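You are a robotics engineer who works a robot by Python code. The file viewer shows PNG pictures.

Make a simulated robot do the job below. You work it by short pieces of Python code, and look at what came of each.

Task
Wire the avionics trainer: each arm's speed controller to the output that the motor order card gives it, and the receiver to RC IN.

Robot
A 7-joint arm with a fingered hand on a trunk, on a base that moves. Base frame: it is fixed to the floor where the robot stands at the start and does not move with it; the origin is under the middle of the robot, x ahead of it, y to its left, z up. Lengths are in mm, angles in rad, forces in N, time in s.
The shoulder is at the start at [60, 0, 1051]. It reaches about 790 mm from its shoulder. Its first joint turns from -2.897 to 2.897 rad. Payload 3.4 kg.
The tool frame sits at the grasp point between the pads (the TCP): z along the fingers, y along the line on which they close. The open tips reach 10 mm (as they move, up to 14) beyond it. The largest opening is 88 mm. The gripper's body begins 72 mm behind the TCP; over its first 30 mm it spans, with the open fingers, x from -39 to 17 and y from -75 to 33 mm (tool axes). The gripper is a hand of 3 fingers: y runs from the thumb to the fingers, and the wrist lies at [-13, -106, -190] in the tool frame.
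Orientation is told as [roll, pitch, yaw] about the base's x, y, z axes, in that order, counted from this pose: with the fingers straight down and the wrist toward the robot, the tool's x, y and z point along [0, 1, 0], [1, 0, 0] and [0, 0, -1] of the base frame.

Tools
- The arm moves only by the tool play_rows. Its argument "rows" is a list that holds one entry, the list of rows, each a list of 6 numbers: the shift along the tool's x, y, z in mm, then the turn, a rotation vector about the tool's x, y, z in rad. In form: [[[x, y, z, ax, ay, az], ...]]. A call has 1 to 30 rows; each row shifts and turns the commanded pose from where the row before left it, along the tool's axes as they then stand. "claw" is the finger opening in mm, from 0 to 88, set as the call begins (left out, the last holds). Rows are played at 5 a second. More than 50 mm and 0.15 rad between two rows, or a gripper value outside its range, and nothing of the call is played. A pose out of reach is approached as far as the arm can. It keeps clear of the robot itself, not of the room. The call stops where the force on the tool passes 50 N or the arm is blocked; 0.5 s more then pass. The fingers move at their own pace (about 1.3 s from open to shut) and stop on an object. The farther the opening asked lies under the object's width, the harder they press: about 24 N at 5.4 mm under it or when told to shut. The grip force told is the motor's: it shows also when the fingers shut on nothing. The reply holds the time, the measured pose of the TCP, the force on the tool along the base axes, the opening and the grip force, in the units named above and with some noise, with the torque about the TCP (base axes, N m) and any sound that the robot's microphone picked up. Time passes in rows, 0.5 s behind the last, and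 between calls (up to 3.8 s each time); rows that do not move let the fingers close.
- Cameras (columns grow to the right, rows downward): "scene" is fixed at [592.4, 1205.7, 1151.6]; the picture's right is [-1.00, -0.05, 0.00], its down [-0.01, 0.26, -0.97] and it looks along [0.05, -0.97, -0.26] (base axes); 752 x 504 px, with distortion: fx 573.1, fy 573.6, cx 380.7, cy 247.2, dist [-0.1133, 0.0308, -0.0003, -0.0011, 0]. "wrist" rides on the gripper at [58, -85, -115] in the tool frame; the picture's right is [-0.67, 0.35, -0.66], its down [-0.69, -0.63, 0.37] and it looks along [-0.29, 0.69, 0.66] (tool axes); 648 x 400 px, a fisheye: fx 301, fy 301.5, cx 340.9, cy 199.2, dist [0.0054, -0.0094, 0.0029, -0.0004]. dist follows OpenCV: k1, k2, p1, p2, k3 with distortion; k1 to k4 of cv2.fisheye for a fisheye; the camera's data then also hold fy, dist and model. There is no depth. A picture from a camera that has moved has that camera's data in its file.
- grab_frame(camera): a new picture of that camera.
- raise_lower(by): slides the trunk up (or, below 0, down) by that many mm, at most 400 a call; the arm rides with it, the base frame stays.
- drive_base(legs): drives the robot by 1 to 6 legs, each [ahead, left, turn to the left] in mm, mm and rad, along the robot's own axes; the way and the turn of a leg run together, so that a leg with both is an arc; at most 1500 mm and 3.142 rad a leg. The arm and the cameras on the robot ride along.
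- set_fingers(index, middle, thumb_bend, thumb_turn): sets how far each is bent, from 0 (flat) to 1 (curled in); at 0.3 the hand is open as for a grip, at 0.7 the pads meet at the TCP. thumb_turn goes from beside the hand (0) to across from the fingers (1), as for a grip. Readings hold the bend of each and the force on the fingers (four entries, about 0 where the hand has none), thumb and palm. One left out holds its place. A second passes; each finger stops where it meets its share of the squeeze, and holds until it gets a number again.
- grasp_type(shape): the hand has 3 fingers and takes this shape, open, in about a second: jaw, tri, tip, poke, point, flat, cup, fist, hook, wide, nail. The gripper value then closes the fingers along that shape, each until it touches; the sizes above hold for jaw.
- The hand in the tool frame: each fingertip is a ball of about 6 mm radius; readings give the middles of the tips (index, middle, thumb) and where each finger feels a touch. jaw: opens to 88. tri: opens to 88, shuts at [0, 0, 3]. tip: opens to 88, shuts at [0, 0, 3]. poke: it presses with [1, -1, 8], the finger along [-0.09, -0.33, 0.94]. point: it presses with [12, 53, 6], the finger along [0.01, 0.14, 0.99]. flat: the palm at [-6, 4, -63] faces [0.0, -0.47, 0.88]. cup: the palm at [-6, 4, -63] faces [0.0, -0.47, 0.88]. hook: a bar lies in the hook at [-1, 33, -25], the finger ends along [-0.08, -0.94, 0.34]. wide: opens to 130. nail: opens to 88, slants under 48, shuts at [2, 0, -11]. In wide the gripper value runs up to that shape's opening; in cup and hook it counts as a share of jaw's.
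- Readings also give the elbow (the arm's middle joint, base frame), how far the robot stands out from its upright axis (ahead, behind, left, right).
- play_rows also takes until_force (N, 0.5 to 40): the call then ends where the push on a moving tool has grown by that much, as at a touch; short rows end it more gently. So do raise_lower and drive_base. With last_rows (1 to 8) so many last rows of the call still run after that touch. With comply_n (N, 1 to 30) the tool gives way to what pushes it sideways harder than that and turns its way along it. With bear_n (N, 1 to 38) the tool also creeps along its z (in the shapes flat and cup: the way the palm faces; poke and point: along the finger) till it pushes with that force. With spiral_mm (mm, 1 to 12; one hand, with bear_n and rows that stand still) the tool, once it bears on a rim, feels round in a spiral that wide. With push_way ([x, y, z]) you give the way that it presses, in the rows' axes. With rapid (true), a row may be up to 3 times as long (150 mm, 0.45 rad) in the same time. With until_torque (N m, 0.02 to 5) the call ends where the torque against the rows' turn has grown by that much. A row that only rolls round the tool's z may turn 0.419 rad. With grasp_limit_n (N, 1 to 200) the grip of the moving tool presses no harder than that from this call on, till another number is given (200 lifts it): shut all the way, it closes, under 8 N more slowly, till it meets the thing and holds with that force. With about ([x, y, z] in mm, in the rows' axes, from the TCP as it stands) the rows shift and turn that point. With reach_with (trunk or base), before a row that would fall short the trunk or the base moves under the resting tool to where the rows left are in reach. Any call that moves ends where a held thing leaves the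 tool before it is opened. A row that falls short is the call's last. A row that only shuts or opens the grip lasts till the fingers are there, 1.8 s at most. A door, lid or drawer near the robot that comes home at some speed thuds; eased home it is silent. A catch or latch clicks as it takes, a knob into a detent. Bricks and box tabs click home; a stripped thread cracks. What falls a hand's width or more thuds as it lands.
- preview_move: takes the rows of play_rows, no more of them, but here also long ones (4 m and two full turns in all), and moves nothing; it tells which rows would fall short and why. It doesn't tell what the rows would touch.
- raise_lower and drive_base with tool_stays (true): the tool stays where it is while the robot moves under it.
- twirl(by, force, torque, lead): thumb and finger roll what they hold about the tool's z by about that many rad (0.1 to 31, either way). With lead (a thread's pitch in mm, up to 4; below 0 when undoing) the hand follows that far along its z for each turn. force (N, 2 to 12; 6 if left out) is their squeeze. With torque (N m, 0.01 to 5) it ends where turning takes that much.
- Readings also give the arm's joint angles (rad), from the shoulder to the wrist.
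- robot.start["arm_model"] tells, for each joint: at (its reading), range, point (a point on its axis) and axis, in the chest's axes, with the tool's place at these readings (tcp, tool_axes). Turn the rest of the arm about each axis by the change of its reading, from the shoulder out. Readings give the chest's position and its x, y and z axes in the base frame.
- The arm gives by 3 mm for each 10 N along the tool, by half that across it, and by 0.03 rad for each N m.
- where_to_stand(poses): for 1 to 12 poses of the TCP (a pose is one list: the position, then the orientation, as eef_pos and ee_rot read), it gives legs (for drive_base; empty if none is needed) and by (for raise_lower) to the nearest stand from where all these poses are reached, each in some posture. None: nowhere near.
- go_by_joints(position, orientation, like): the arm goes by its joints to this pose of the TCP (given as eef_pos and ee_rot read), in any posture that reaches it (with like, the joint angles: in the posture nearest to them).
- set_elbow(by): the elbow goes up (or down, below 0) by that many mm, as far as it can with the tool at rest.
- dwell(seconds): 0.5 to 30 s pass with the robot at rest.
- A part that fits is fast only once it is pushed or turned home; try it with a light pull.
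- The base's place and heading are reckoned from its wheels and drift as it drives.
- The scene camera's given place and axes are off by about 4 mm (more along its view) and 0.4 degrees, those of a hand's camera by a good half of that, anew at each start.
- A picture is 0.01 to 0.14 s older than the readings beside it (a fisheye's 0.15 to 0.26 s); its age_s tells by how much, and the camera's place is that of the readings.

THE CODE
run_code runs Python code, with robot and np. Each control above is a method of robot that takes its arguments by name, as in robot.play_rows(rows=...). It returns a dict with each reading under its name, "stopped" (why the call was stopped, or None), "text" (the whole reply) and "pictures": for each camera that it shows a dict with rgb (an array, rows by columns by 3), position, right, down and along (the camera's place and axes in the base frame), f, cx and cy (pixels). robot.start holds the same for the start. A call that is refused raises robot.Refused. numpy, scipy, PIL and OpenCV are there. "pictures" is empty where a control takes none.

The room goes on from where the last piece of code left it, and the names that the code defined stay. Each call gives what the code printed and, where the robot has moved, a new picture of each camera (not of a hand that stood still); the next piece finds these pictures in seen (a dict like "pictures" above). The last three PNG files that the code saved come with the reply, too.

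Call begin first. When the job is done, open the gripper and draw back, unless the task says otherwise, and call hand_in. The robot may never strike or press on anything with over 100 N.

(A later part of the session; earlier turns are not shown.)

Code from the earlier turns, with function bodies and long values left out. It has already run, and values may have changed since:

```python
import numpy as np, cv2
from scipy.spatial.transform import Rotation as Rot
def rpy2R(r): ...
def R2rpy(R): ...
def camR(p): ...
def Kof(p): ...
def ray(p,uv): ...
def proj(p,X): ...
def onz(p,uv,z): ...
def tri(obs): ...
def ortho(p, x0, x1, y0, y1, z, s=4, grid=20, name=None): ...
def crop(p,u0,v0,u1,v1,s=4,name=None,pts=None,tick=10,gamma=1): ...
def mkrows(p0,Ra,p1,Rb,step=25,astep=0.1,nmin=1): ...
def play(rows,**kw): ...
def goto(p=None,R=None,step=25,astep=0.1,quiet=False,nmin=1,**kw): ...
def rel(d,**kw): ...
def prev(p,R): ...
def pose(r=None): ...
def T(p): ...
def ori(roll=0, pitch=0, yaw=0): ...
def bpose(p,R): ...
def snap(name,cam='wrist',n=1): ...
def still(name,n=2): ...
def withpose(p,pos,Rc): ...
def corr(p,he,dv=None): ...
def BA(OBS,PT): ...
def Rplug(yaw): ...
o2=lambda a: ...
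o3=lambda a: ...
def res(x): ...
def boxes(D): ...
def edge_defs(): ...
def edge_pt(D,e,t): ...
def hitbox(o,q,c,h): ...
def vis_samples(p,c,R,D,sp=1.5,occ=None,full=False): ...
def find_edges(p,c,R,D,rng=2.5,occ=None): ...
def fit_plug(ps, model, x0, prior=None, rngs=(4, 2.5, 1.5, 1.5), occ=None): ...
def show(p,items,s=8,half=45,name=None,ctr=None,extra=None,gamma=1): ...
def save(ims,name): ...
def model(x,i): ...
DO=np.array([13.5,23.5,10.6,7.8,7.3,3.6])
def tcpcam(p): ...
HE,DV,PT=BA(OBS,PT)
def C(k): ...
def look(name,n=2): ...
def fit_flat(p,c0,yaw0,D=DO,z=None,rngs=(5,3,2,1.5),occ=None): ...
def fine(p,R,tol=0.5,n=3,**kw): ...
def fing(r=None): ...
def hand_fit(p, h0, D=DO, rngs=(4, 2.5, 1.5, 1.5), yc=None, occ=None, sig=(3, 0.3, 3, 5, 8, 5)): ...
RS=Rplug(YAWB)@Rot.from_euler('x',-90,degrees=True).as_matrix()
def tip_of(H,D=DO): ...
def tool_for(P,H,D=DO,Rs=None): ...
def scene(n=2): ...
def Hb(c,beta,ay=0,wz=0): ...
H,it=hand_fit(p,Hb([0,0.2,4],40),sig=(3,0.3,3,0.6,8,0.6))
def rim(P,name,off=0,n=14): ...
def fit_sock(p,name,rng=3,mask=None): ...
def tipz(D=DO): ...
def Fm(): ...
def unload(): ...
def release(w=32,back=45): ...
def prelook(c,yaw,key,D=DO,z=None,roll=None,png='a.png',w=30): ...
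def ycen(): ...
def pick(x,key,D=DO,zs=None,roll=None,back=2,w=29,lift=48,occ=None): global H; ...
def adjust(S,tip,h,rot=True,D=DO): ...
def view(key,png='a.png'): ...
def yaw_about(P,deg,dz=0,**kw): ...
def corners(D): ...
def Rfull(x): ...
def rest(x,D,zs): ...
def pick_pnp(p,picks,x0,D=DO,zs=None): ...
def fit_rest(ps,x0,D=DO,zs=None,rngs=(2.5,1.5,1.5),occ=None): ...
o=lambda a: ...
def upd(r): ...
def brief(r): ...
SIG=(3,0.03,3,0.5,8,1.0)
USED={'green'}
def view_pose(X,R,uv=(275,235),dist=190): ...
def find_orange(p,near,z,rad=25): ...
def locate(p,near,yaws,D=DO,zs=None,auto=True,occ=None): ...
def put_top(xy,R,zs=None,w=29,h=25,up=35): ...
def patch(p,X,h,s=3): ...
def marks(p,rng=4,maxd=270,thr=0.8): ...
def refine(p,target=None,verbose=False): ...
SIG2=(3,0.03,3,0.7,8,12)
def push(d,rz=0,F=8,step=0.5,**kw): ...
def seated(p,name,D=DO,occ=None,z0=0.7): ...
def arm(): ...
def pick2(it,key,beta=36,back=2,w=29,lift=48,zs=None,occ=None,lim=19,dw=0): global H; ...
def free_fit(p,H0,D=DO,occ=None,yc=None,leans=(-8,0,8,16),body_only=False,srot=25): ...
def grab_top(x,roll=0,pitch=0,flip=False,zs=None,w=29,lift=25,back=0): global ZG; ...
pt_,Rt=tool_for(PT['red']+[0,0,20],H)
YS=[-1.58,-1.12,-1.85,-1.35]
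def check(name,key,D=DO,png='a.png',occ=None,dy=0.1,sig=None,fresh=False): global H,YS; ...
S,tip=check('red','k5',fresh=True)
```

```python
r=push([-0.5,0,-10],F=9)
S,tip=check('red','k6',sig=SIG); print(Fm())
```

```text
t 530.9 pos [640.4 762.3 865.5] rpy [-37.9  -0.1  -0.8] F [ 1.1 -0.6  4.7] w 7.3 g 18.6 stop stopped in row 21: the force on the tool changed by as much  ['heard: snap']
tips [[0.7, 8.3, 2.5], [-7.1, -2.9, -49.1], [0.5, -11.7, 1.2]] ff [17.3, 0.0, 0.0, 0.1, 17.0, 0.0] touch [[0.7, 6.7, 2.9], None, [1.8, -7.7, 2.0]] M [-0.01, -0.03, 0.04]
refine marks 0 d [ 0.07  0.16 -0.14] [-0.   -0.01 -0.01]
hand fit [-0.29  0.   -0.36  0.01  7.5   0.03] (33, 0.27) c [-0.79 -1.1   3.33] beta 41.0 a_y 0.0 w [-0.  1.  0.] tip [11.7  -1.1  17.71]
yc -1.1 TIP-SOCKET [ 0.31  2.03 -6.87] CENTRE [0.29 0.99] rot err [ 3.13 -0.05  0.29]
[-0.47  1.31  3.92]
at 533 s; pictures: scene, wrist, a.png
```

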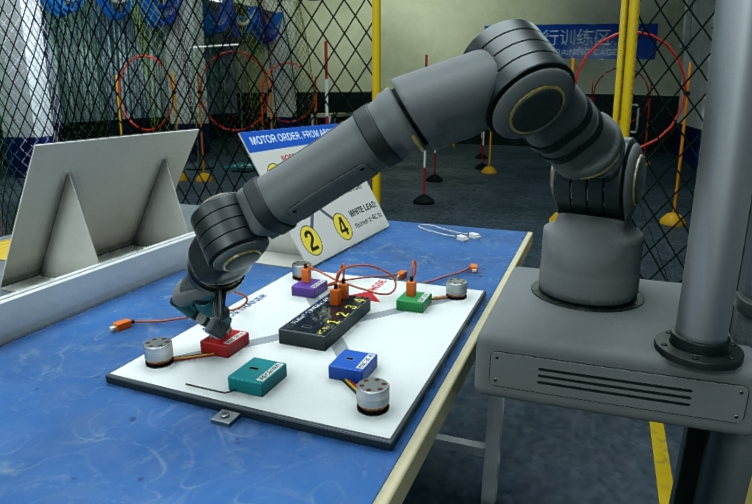

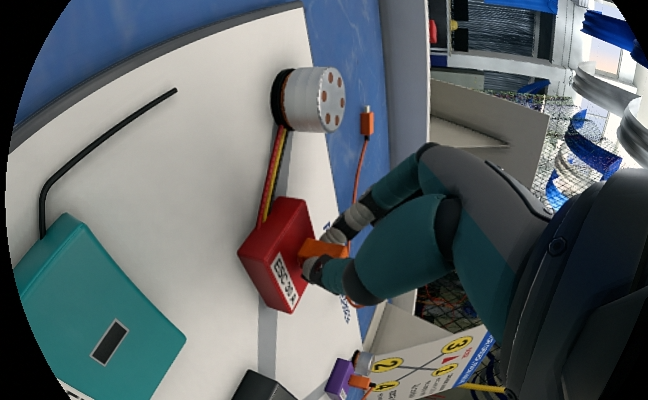

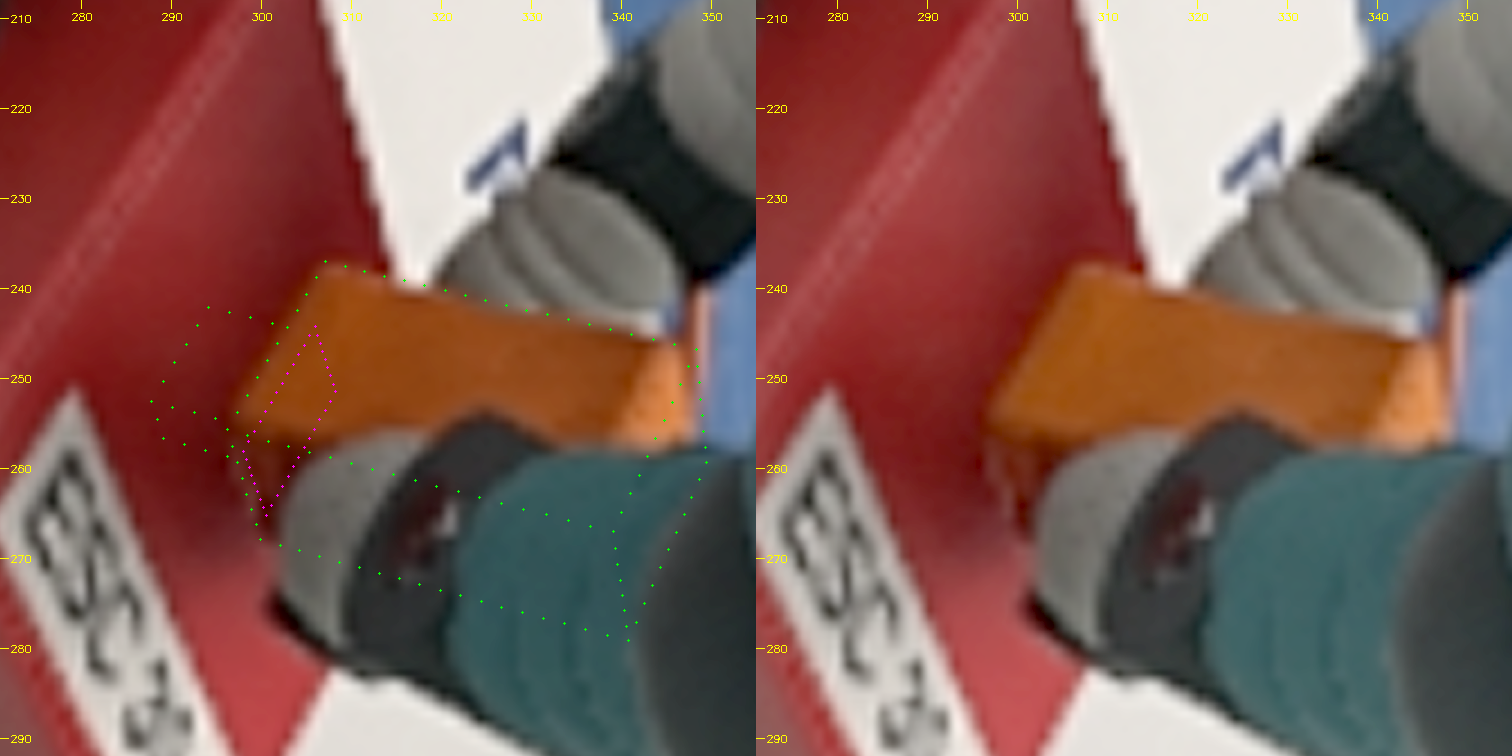

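```python
def finish(name,key,D=DO,w=30,png='a.png',others=()):
    push([0,0,-5],F=9,grasp_limit_n=24)
    USED.add(name); unload(); release(w=w,back=35)
    p=look(key,n=2); p,_=refine(p)
    its=[seated(p,n,D=D if n==name else DO) for n in (name,)+tuple(others)]; show(p,its,gamma=0.7,half=55,s=7,name=png)
    rel([0,10,70],step=20)
finish('red','k7')
Rd=ori(10,0,-15); pv=view_pose([838,740,826],Rd,uv=(265,225),dist=230)
r=goto([720,760,990],ori(0,0,-10),step=25)
r=goto(pv,Rd,step=20); p=look('o11'); arm()
ortho(p,680,930,560,860,827,s=3.5,grid=20,name='b.png');
```

```text
t 535.2 pos [641.5 760.7 864. ] rpy [-38.   -0.1  -0.8] F [-1.6  0.7 10.7] w 6.8 g 23.9 stop  []
tips [[0.7, 8.3, 2.5], [-7.1, -2.9, -49.1], [0.3, -11.2, 1.9]] ff [23.2, 0.1, 0.0, 0.0, 24.0, 0.0] touch [[0.9, 6.2, 3.4], None, [0.1, -7.6, 2.3]] M [-0.02, -0.03, 0.02]
unloaded [ 0.08 -0.3   2.42]
t 539.1 pos [641.3 761.9 863.4] rpy [-37.9   0.1  -0.7] F [ 0.2 -0.9  0.6] w 30.8 g 0.0 stop  []
t 540.8 pos [641.9 782.1 901.1] rpy [-37.9   0.1  -0.7] F [ 0.4 -0.2  0.2] w 30.9 g 0.1 stop  []
refine marks 2 d [-1.1   0.08  0.53] [-0.05 -0.03 -0.12]
red gap 0.04 [0.66 0.03 0.04 6.95 1.44 0.17] (63, 0.3)
t 542.7 pos [642.5 792.  970.3] rpy [-37.8   0.   -0.7] F [0.3 0.2 0.1] w 30.9 g 0.0 stop  []
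t 544.5 pos [718.3 758.2 991.8] rpy [ -0.1  -0.1 -10.2] F [-0.  -0.2  0. ] w 30.9 g 0.0 stop  []
t 546.4 pos [797.2 720.5 894.8] rpy [  9.7   0.1 -14.9] F [-0.3  0.  -0.2] w 30.9 g 0.2 stop  []
q [-0.581, 0.935, -0.471, 1.173, 0.25, 0.469, 0.525] elbow [ 391.73  666.24 1185.3 ] chest z 1054.6
at 547 s; pictures: scene, wrist, a.png, b.png
```

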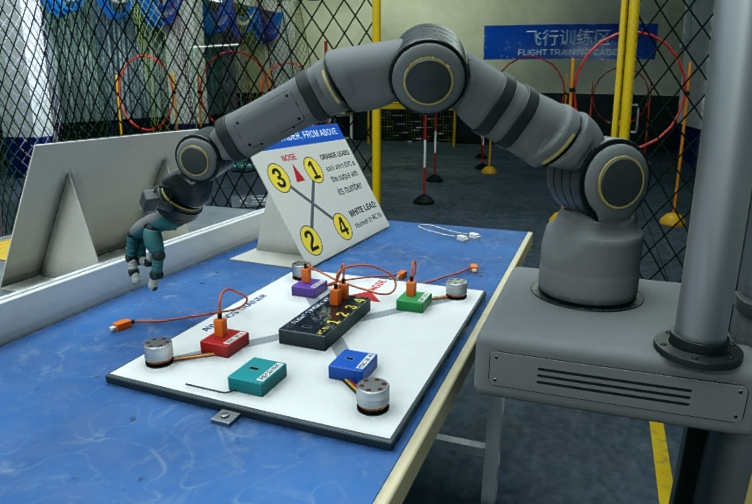

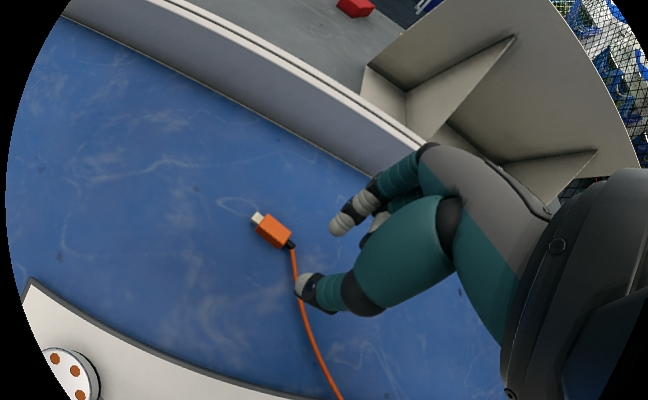

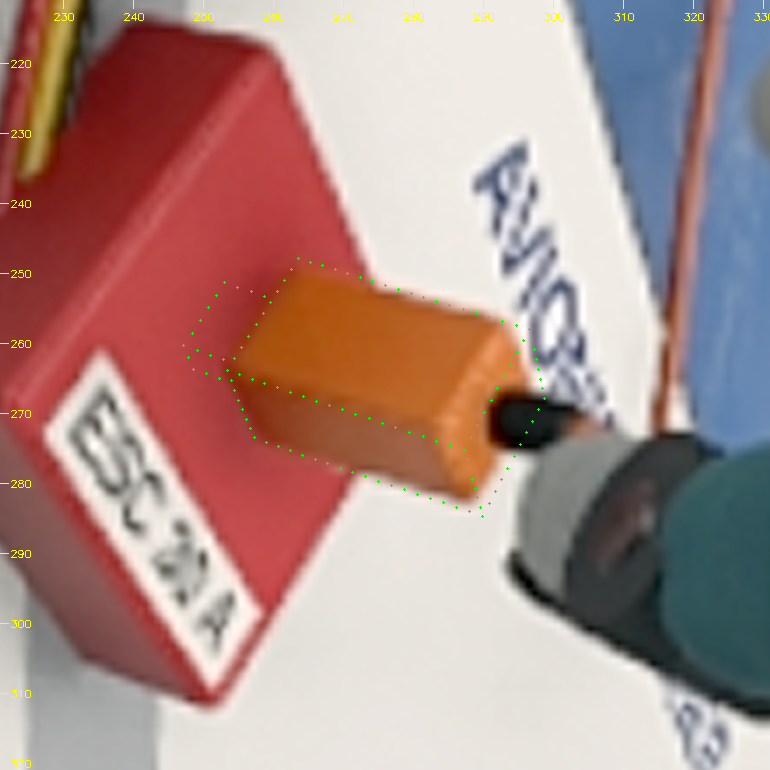

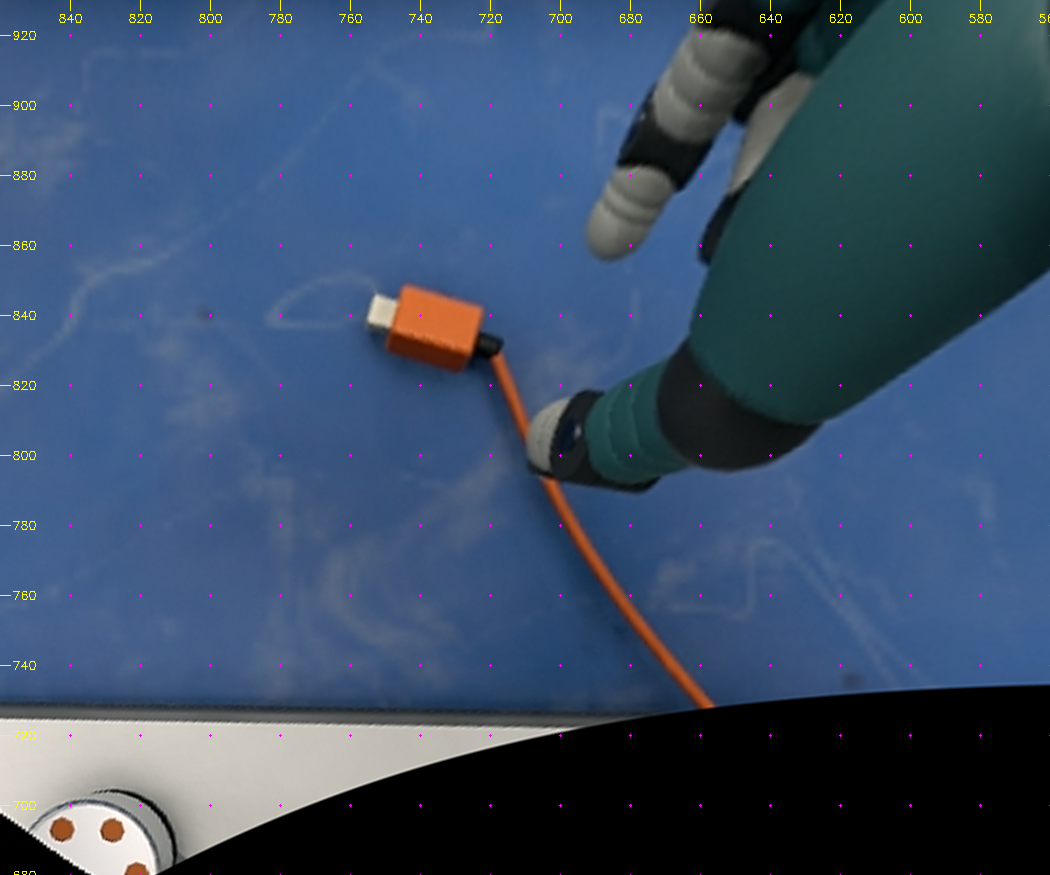

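```python
x,it=locate(p,[837,736],[-15]); x0=x
Rg=ori(53,0,x[2]); pv=view_pose([x[0],x[1],826],Rg,uv=(305,245),dist=195); print(pv)
r=goto(pv+[0,0,50],Rg,step=15); arm()
r=goto(pv,Rg,step=10,until_force=4); arm()
p=look('o12'); x,it=locate(p,x0[:2],[x0[2]]); show(p,[it],name='b.png')
if abs(x[2]-x0[2])<4 and np.linalg.norm(x[:2]-x0[:2])<4:
    print(pick2((it[0],Rplug((x[2]+x0[2])/2),DO),'l1',beta=37,w=28)); arm()
```

```text
located [836.52 736.14 -16.44] (96, 0.09)
[809.81 714.8  848.25]
t 549.1 pos [808.3 712.7 898.5] rpy [ 53.1   0.1 -16.6] F [1.1 0.  0.1] w 30.9 g 0.1 stop  []
q [0.515, 1.154, 0.918, 1.447, 0.311, -0.08, -0.115] elbow [ 417.21  453.17 1143.8 ] chest z 1054.6
t 551.6 pos [810.3 715.2 849.8] rpy [ 53.2   0.1 -16.6] F [ 0.5  0.6 -0.8] w 30.9 g 0.1 stop  []
q [0.524, 1.335, 0.963, 1.388, 0.208, -0.126, -0.166] elbow [ 430.73  449.62 1097.5 ] chest z 1054.6
located [837.92 735.43 -16.84] (92, 0.11)
grasp pose [837.11 731.34 828.6 ] [ 53.     0.   -16.64]
t 556.0 pos [837.6 731.1 836.9] rpy [ 52.8  -0.1 -16.6] F [0.4 0.  0.9] w 28.9 g 0.0 stop  []
q [0.377, 1.391, 0.899, 1.169, 0.237, -0.058, -0.154] elbow [ 439.79  477.72 1082.2 ] chest z 1054.6
t 559.3 pos [839.3 731.5 827.9] rpy [ 53.1  -0.2 -16.6] F [-0.2 -0.2  1. ] w 30.0 g 0.1 stop stopped in row 13: the force on the tool changed by as much  []
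tips [[-0.6, 19.7, 3.2], [-8.0, -3.1, -39.0], [0.6, -21.6, 1.6]] ff [0.0, 0.1, 0.1, 0.1, 0.5, 0.0] touch [None, None, [-3.6, -22.3, 9.4]] M [0.05, 0.0, 0.01]
t 561.9 pos [837.8 731.2 828.9] rpy [ 53.1  -0.2 -16.6] F [ 0.1 -0.3 -0.4] w 12.4 g 8.5 stop  []
tips [[-0.5, 10.9, 2.2], [-7.0, -3.0, -45.3], [1.0, -11.1, 1.6]] ff [7.6, 0.1, 0.1, 0.0, 7.6, 0.0] touch [[-0.3, 8.0, 2.3], None, [1.0, -5.9, 2.0]] M [0.01, -0.02, -0.01]
t 563.6 pos [838.3 730.6 876.9] rpy [ 53.2  -0.2 -16.6] F [-0.2  0.4 -0.6] w 12.4 g 8.2 stop  []
tips [[-0.5, 10.9, 2.2], [-7.5, -2.4, -49.9], [1.0, -11.1, 1.6]] ff [7.7, 0.1, 0.0, 0.1, 7.6, 0.0] touch [[-0.3, 8.3, 3.4], None, [0.9, -5.8, 1.3]] M [0.0, 0.02, 0.01]
hand fit [-0.74  0.   -0.92 -0.07  0.39  0.28] (58, 0.13) c [-0.74  1.15  3.08] beta 37.4 a_y 0.2 w [-0.01  1.   -0.  ] tip [10.83  1.23 18.21]
True
q [0.372, 1.258, 0.853, 1.225, 0.298, -0.031, -0.099] elbow [ 438.53  483.3  1114.9 ] chest z 1054.6
at 564 s; pictures: scene, wrist, b.png, a.png
```

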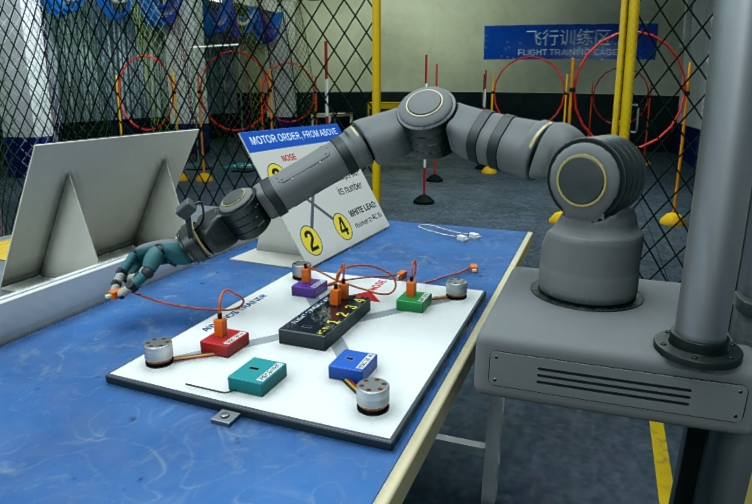

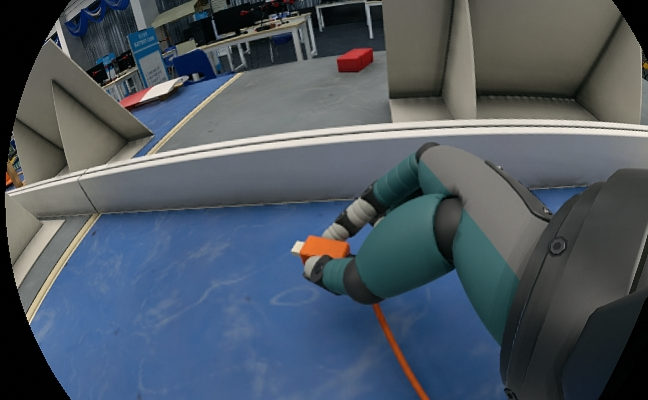

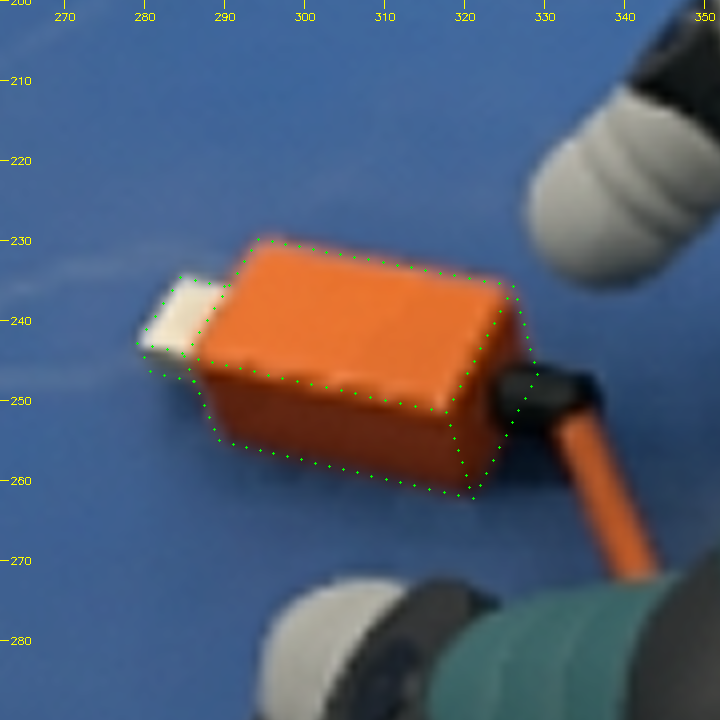

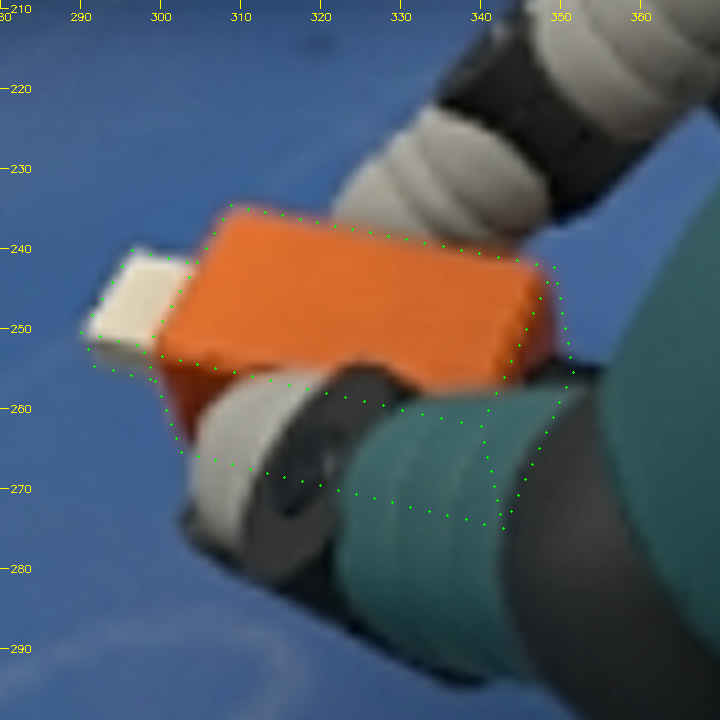

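```python
r=goto([760,690,940],ori(30,0,-12),step=15,astep=0.08)
r=goto([640,640,970],ori(-10,0,-5),step=15,astep=0.08)
pt_,Rt=tool_for(PT['s2']+[0,0,22],H)
r=goto(pt_+[0,0,60],Rt,step=12,astep=0.08); arm()
r=goto(pt_+[0,0,25],Rt,step=8)
r=goto(pt_,Rt,step=8,until_force=4); fing()
S,tip=check('s2','l2',fresh=True)
```

```text
t 566.3 pos [759.6 690.3 941.5] rpy [ 29.9  -0.1 -12.1] F [0.5 0.6 0.5] w 12.1 g 8.5 stop  []
t 569.0 pos [640.7 639.  967.8] rpy [-10.1   0.   -4.9] F [ 0.2 -0.2  0.1] w 12.6 g 8.4 stop  []
t 571.2 pos [539.5 644.  958.6] rpy [-37.1   0.1  -0.6] F [ 0.9  0.6 -0.1] w 12.6 g 8.9 stop  []
q [-1.309, 0.154, -0.648, 2.222, -1.066, 0.902, 1.192] elbow [ 229.31  611.1  1310.1 ] chest z 1055.7
t 572.7 pos [543.7 642.8 922.3] rpy [-37.2   0.2  -0.5] F [-1.2 -0.3 -0.9] w 12.6 g 8.2 stop  []
t 574.2 pos [540.6 642.1 897. ] rpy [-37.2   0.2  -0.5] F [ 1.1 -0.8  0.6] w 12.6 g 8.9 stop  []
tips [[0.5, 11.0, 3.2], [-7.5, -2.4, -49.9], [1.0, -11.1, 1.6]] ff [7.2, 0.0, 0.0, 0.0, 7.2, 0.0] touch [[0.6, 6.7, 3.0], None, [1.5, -7.5, 2.2]] M [0.03, -0.01, -0.01]
refine marks 5 d [-0.53  1.4   0.76] [-0.16  0.06 -0.  ]
hand fit [ 0.63  0.    0.72 -0.06 -3.46  6.79] (54, 0.31) c [0.4  0.4  2.78] beta 33.7 a_y 4.0 w [-0.12  0.99 -0.01] tip [10.95  1.73 18.58]
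yc 0.4 TIP-SOCKET [-1.28  0.34 21.59] CENTRE [-2.52  1.57] rot err [-3.54 -3.91 -5.03]
at 576 s; pictures: scene, wrist, a.png
```

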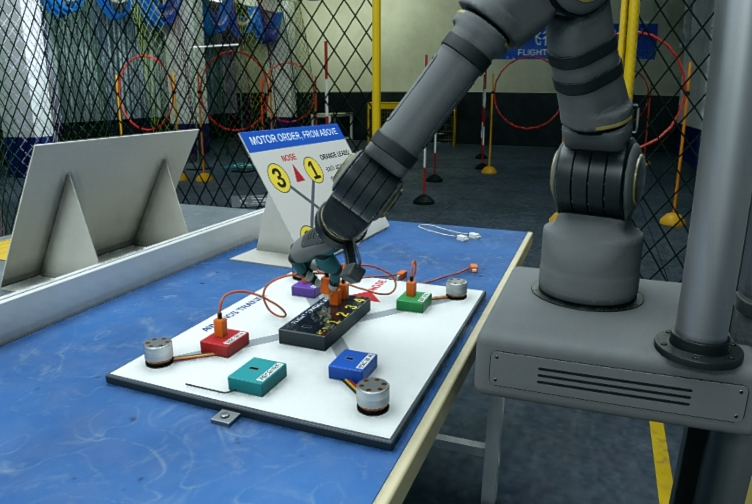

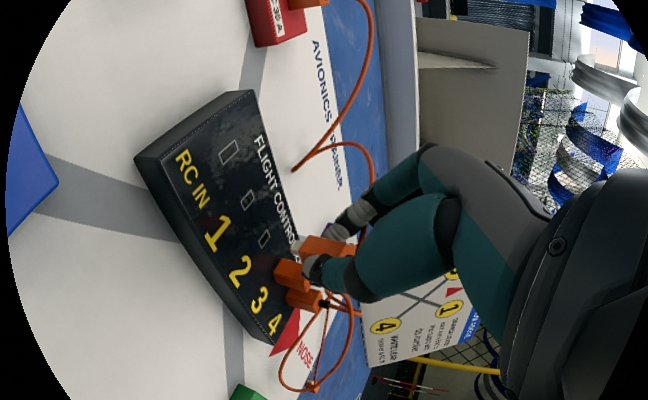

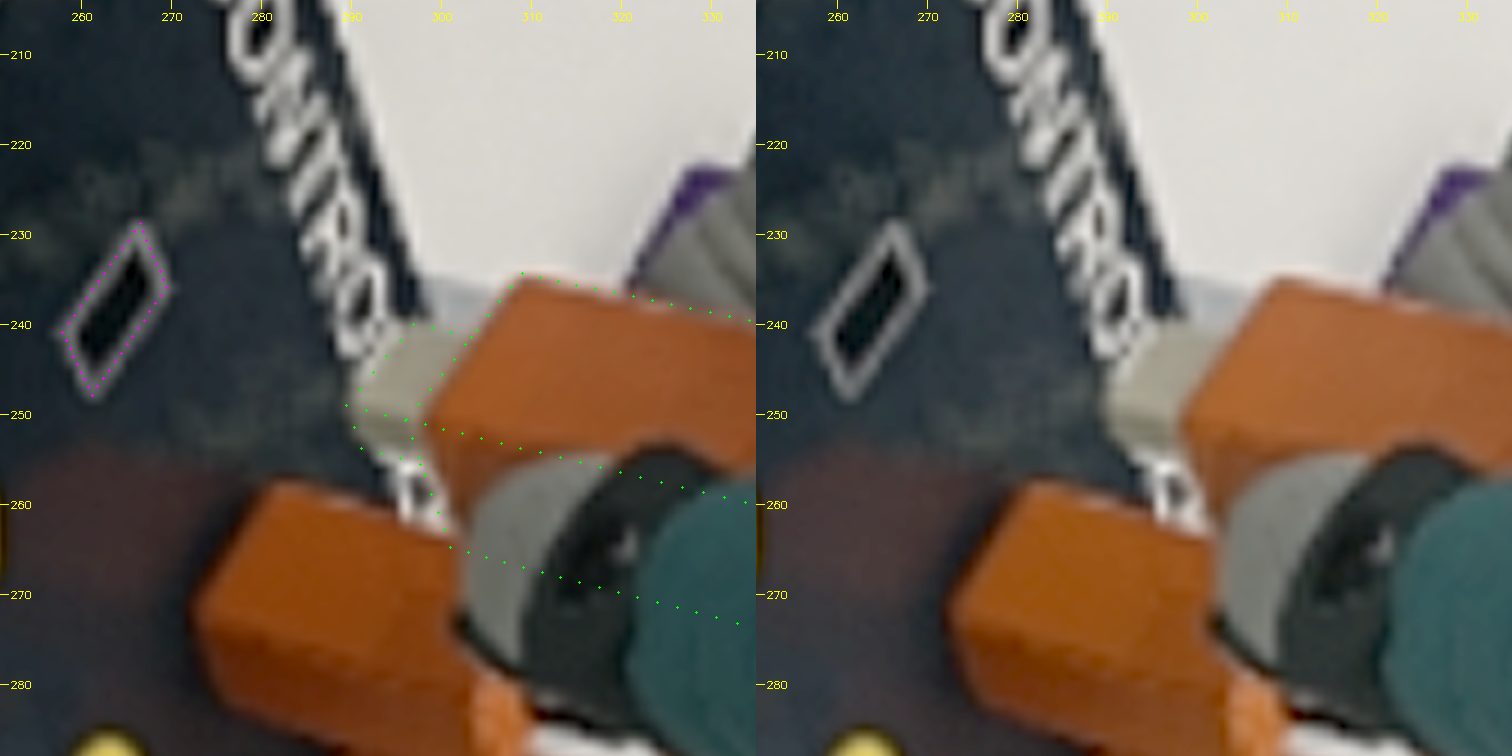

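```python
r=rel([1.8,-0.8,-17.5],step=5,until_force=3)
S,tip=check('s2','l3'); fing()
```

```text
t 577.0 pos [543.  642.1 880.4] rpy [-37.2   0.2  -0.6] F [-0.4 -1.2 -0.4] w 12.6 g 8.5 stop  []
refine marks 6 d [-0.77  0.72  0.74] [-0.17  0.06 -0.01]
hand fit [ 0.09  0.    0.13 -0.3  -0.03  7.26] (61, 0.28) c [0.59 0.26 2.71] beta 33.5 a_y 4.3 w [-0.13  0.99 -0.01] tip [11.07  1.68 18.56]
yc 0.26 TIP-SOCKET [ 0.7  -0.14  4.82] CENTRE [-0.63  1.18] rot err [-3.77 -4.19 -5.42]
tips [[0.5, 11.0, 3.2], [-7.5, -2.4, -49.9], [1.0, -11.1, 1.6]] ff [7.3, 0.1, 0.1, 0.1, 7.2, 0.0] touch [[0.8, 7.0, 2.3], None, [1.1, -7.0, 2.1]] M [-0.01, -0.03, 0.02]
at 579 s; pictures: scene, wrist, a.png
```

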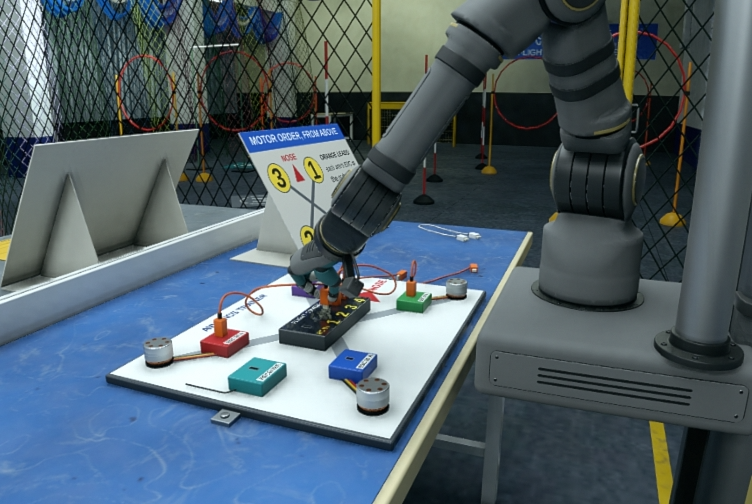

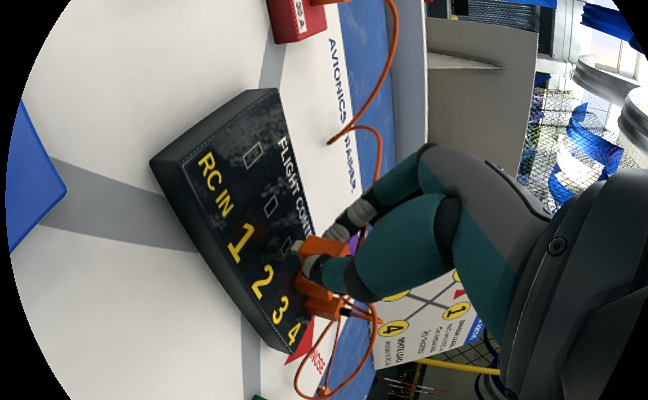

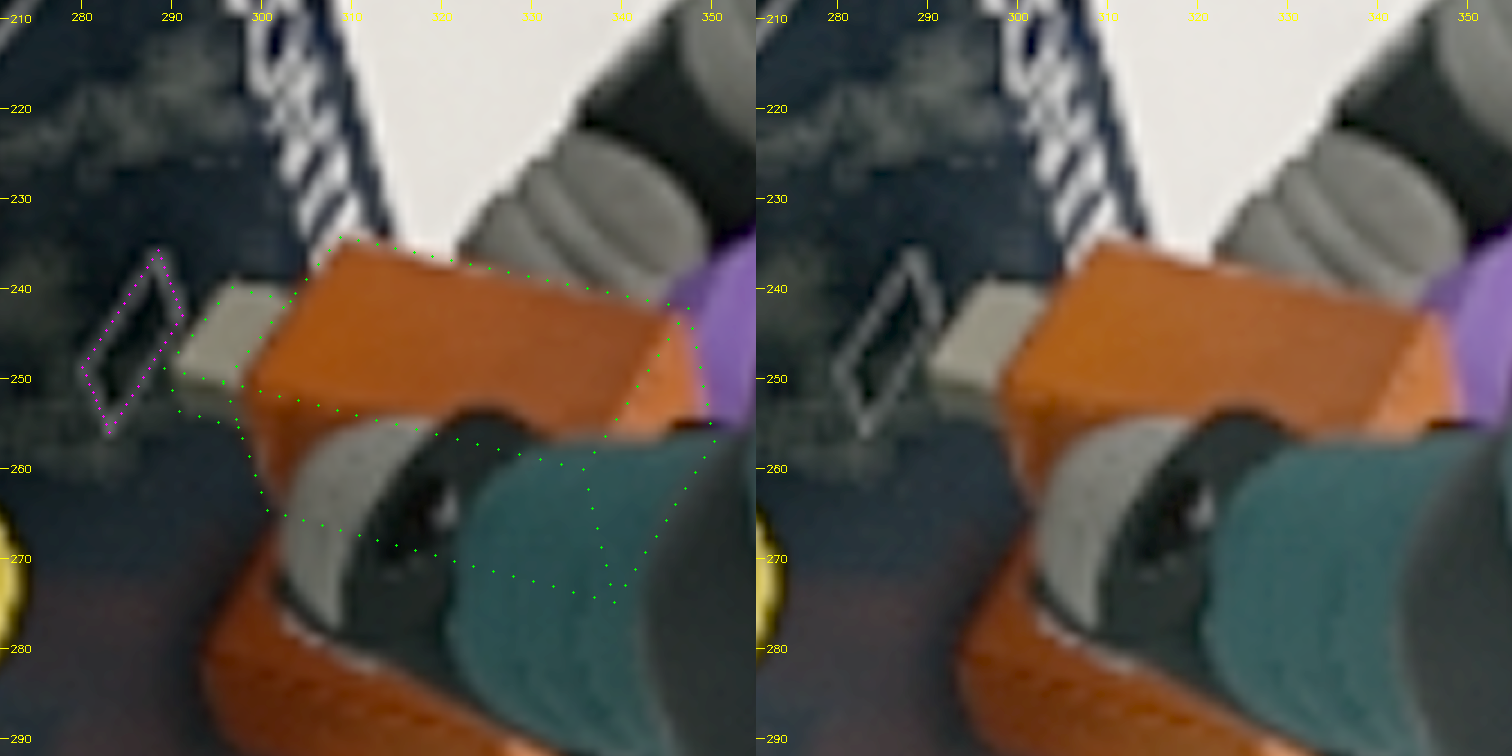

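```python
import inspect
S,tip=check('s2','l3b')
```

```text
refine marks 6 d [-0.78  0.72  0.74] [-0.16  0.06 -0.01]
hand fit [-0.01  0.    0.01 -0.29  0.17  7.4 ] (61, 0.29) c [0.68 0.11 2.52] beta 33.4 a_y 4.3 w [-0.13  0.99 -0.01] tip [11.14  1.55 18.38]
yc 0.11 TIP-SOCKET [0.57 0.03 4.92] CENTRE [-0.77  1.37] rot err [-3.81 -4.25 -5.55]
at 580 s; pictures: scene, wrist, a.png
```

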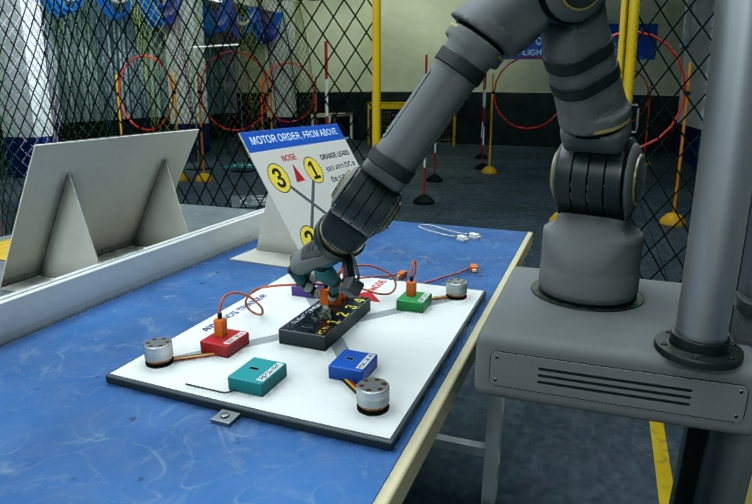

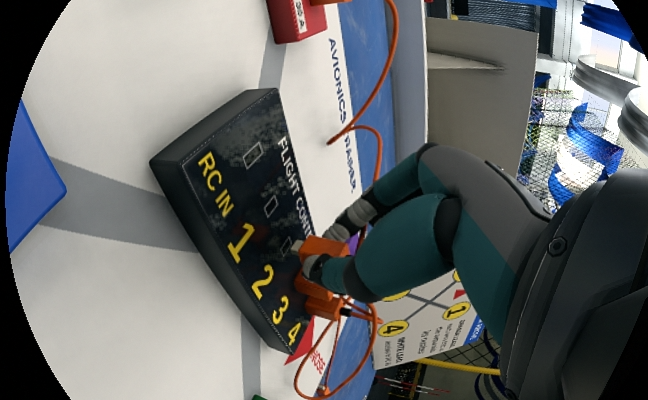

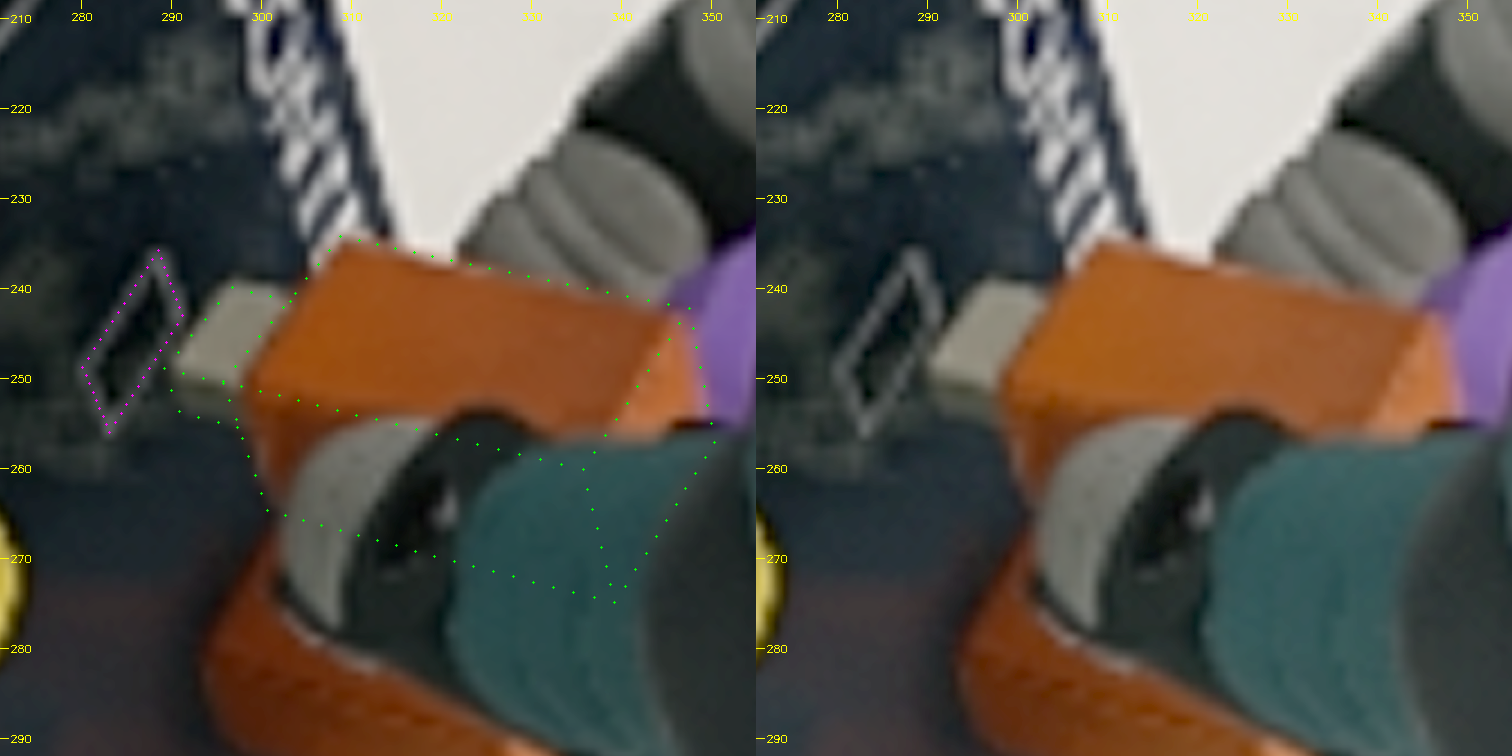

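```python
def adjust2(S,tip,h,fr=0.6,D=DO):
    p0,R=pose(); R1=RS@H[1].T
    R1=Rot.from_rotvec(fr*Rot.from_matrix(R1@R.T).as_rotvec()).as_matrix()@R
    t=tip_of(H,D); p1=p0+(S+[0,0,h]-tip)+R@t-R1@t
    return goto(p1,R1,step=5,nmin=2,until_force=4)
adjust2(S,tip,2.0,0.7)
S,tip=check('s2','l3c')
```

```text
t 581.9 pos [543.6 642.3 877.2] rpy [-34.9   3.2   3. ] F [0.1 0.6 0.5] w 12.6 g 8.1 stop  []
refine marks 7 d [-0.24 -0.26  0.58] [-0.04 -0.04  0.05]
hand fit [-0.58  0.   -0.22 -0.07  2.61  4.79] (53, 0.16) c [0.13 0.08 2.25] beta 35.9 a_y 2.8 w [-0.08  1.    0.  ] tip [11.3   1.   17.65]
yc 0.08 TIP-SOCKET [0.02 0.45 1.97] CENTRE [0.15 0.13] rot err [ 0.98  0.39 -0.09]
at 583 s; pictures: scene, wrist, a.png
```

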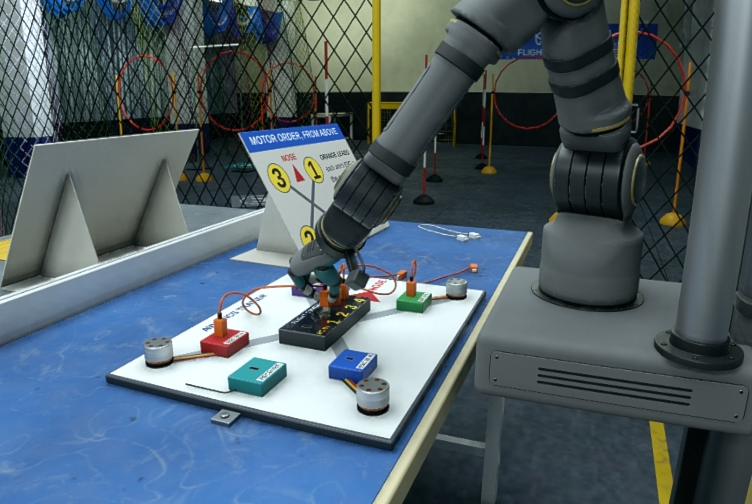

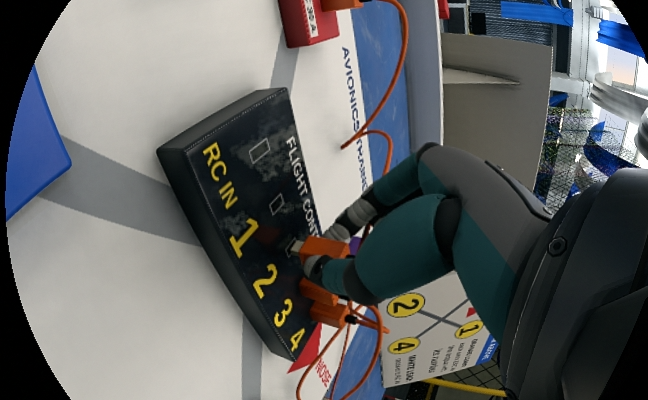

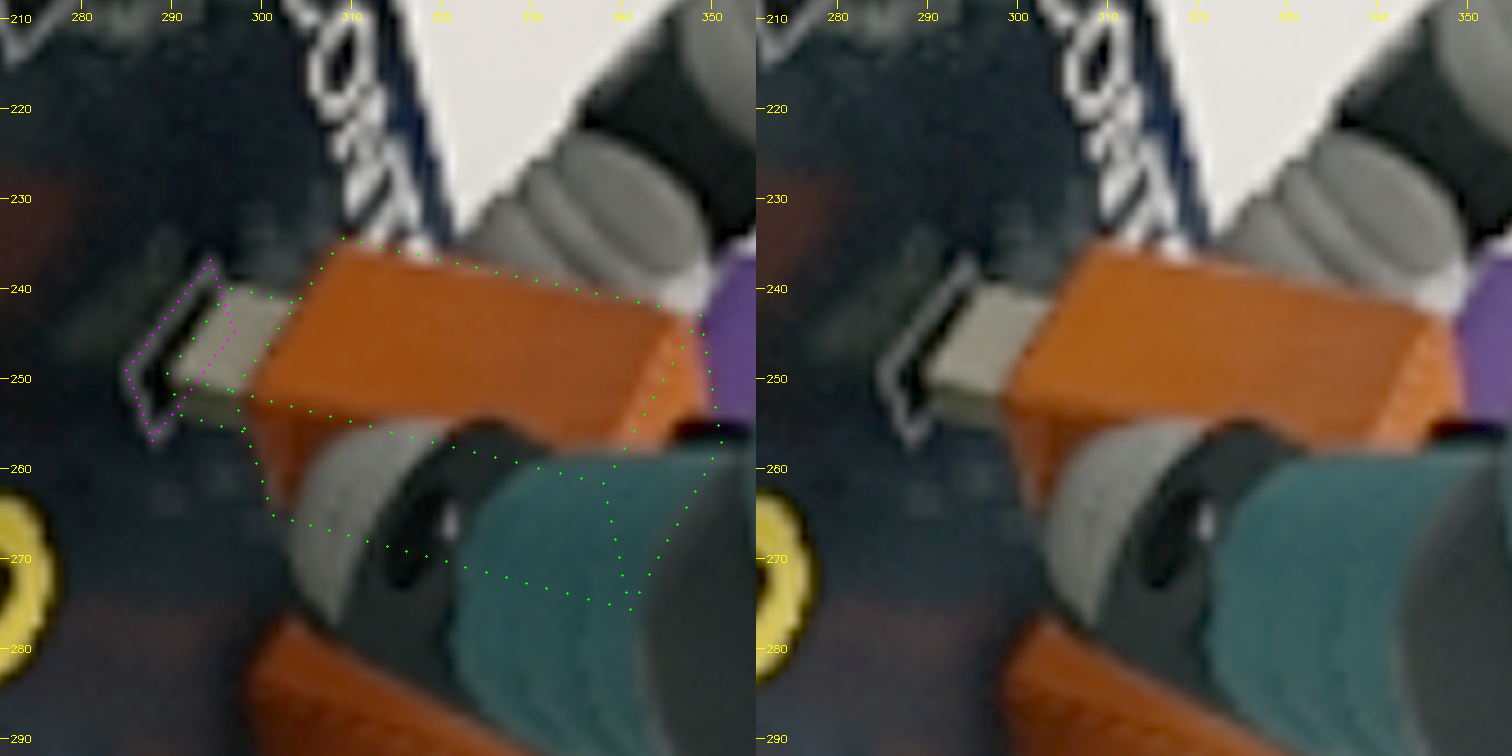

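```python
push([0,-0.2,-8],F=4)
S,tip=check('s2','l3d')
```

```text
t 586.3 pos [543.9 642.5 873.7] rpy [-34.9   3.    2.9] F [ 1.5 -0.1  1.8] w 11.3 g 19.1 stop stopped in row 12: the force on the tool changed by as much  []
tips [[1.5, 10.6, 3.2], [-7.5, -2.4, -49.9], [1.4, -10.8, 1.6]] ff [17.0, 0.0, 0.0, 0.0, 16.0, 0.0] touch [[1.6, 7.1, 3.0], None, [1.0, -6.3, 1.1]] M [-0.02, -0.05, 0.01]
refine marks 7 d [-1.06 -0.31  0.56] [ 0.02 -0.06  0.09]
hand fit [ 0.3   0.    0.05 -0.08 -3.99  7.44] (50, 0.19) c [0.38 0.16 2.41] beta 31.7 a_y 4.2 w [-0.13  0.99 -0.01] tip [10.37  1.56 18.57]
yc 0.16 TIP-SOCKET [ 0.26 -0.55 -1.4 ] CENTRE [-0.19  0.53] rot err [-3.22 -1.42 -2.07]
at 588 s; pictures: scene, wrist, a.png
```

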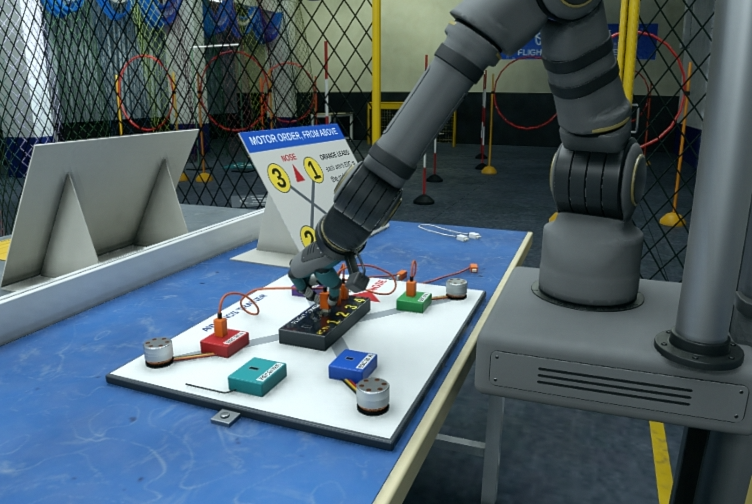

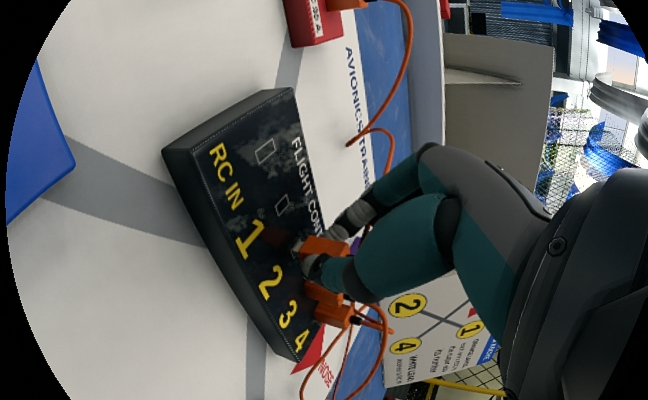

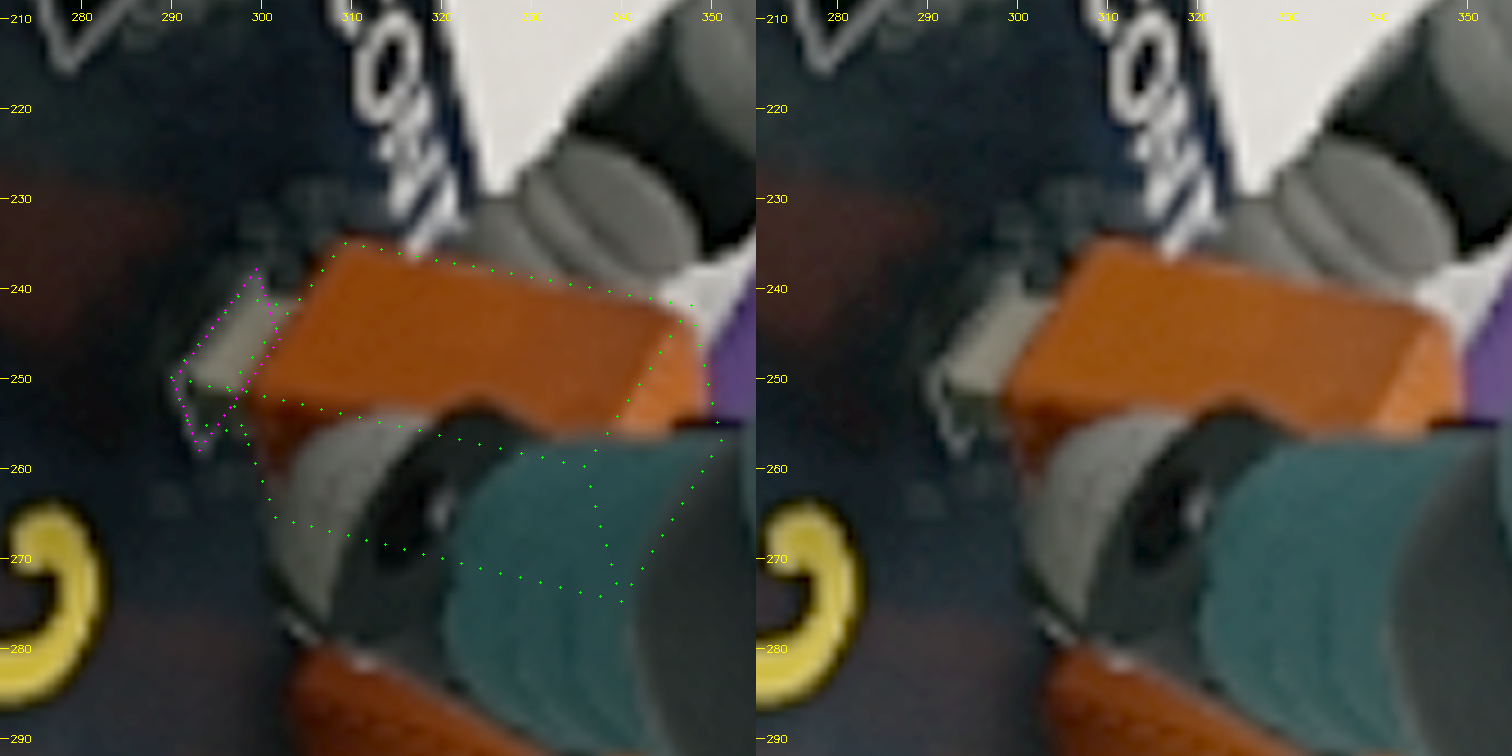

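```python
r=push([0,-0.3,-10],F=9)
S,tip=check('s2','l3e')
```

```text
t 592.3 pos [543.9 642.1 867.9] rpy [-35.    2.9   2.9] F [-0.7  0.2  9.5] w 10.6 g 19.0 stop  ['heard: snap']
tips [[0.6, 10.1, 2.4], [-7.5, -2.4, -49.9], [1.5, -9.5, 2.0]] ff [17.8, 0.0, 0.1, 0.0, 17.9, 0.0] touch [[1.2, 6.7, 2.9], None, [2.2, -7.0, 2.3]] M [0.0, -0.04, 0.0]
refine marks 3 d [-1.49  0.01 -0.68] [-0.12  0.03  0.03]
hand fit [-0.96  0.   -0.62 -0.09 -0.45  9.28] (36, 0.25) c [-0.62  0.21  1.86] beta 30.9 a_y 4.9 w [-0.16  0.99 -0.  ] tip [ 9.14  1.84 18.14]
yc 0.21 TIP-SOCKET [ 0.4  -1.14 -7.8 ] CENTRE [-0.34  0.2 ] rot err [-3.93 -2.36 -3.87]
at 594 s; pictures: scene, wrist, a.png
```

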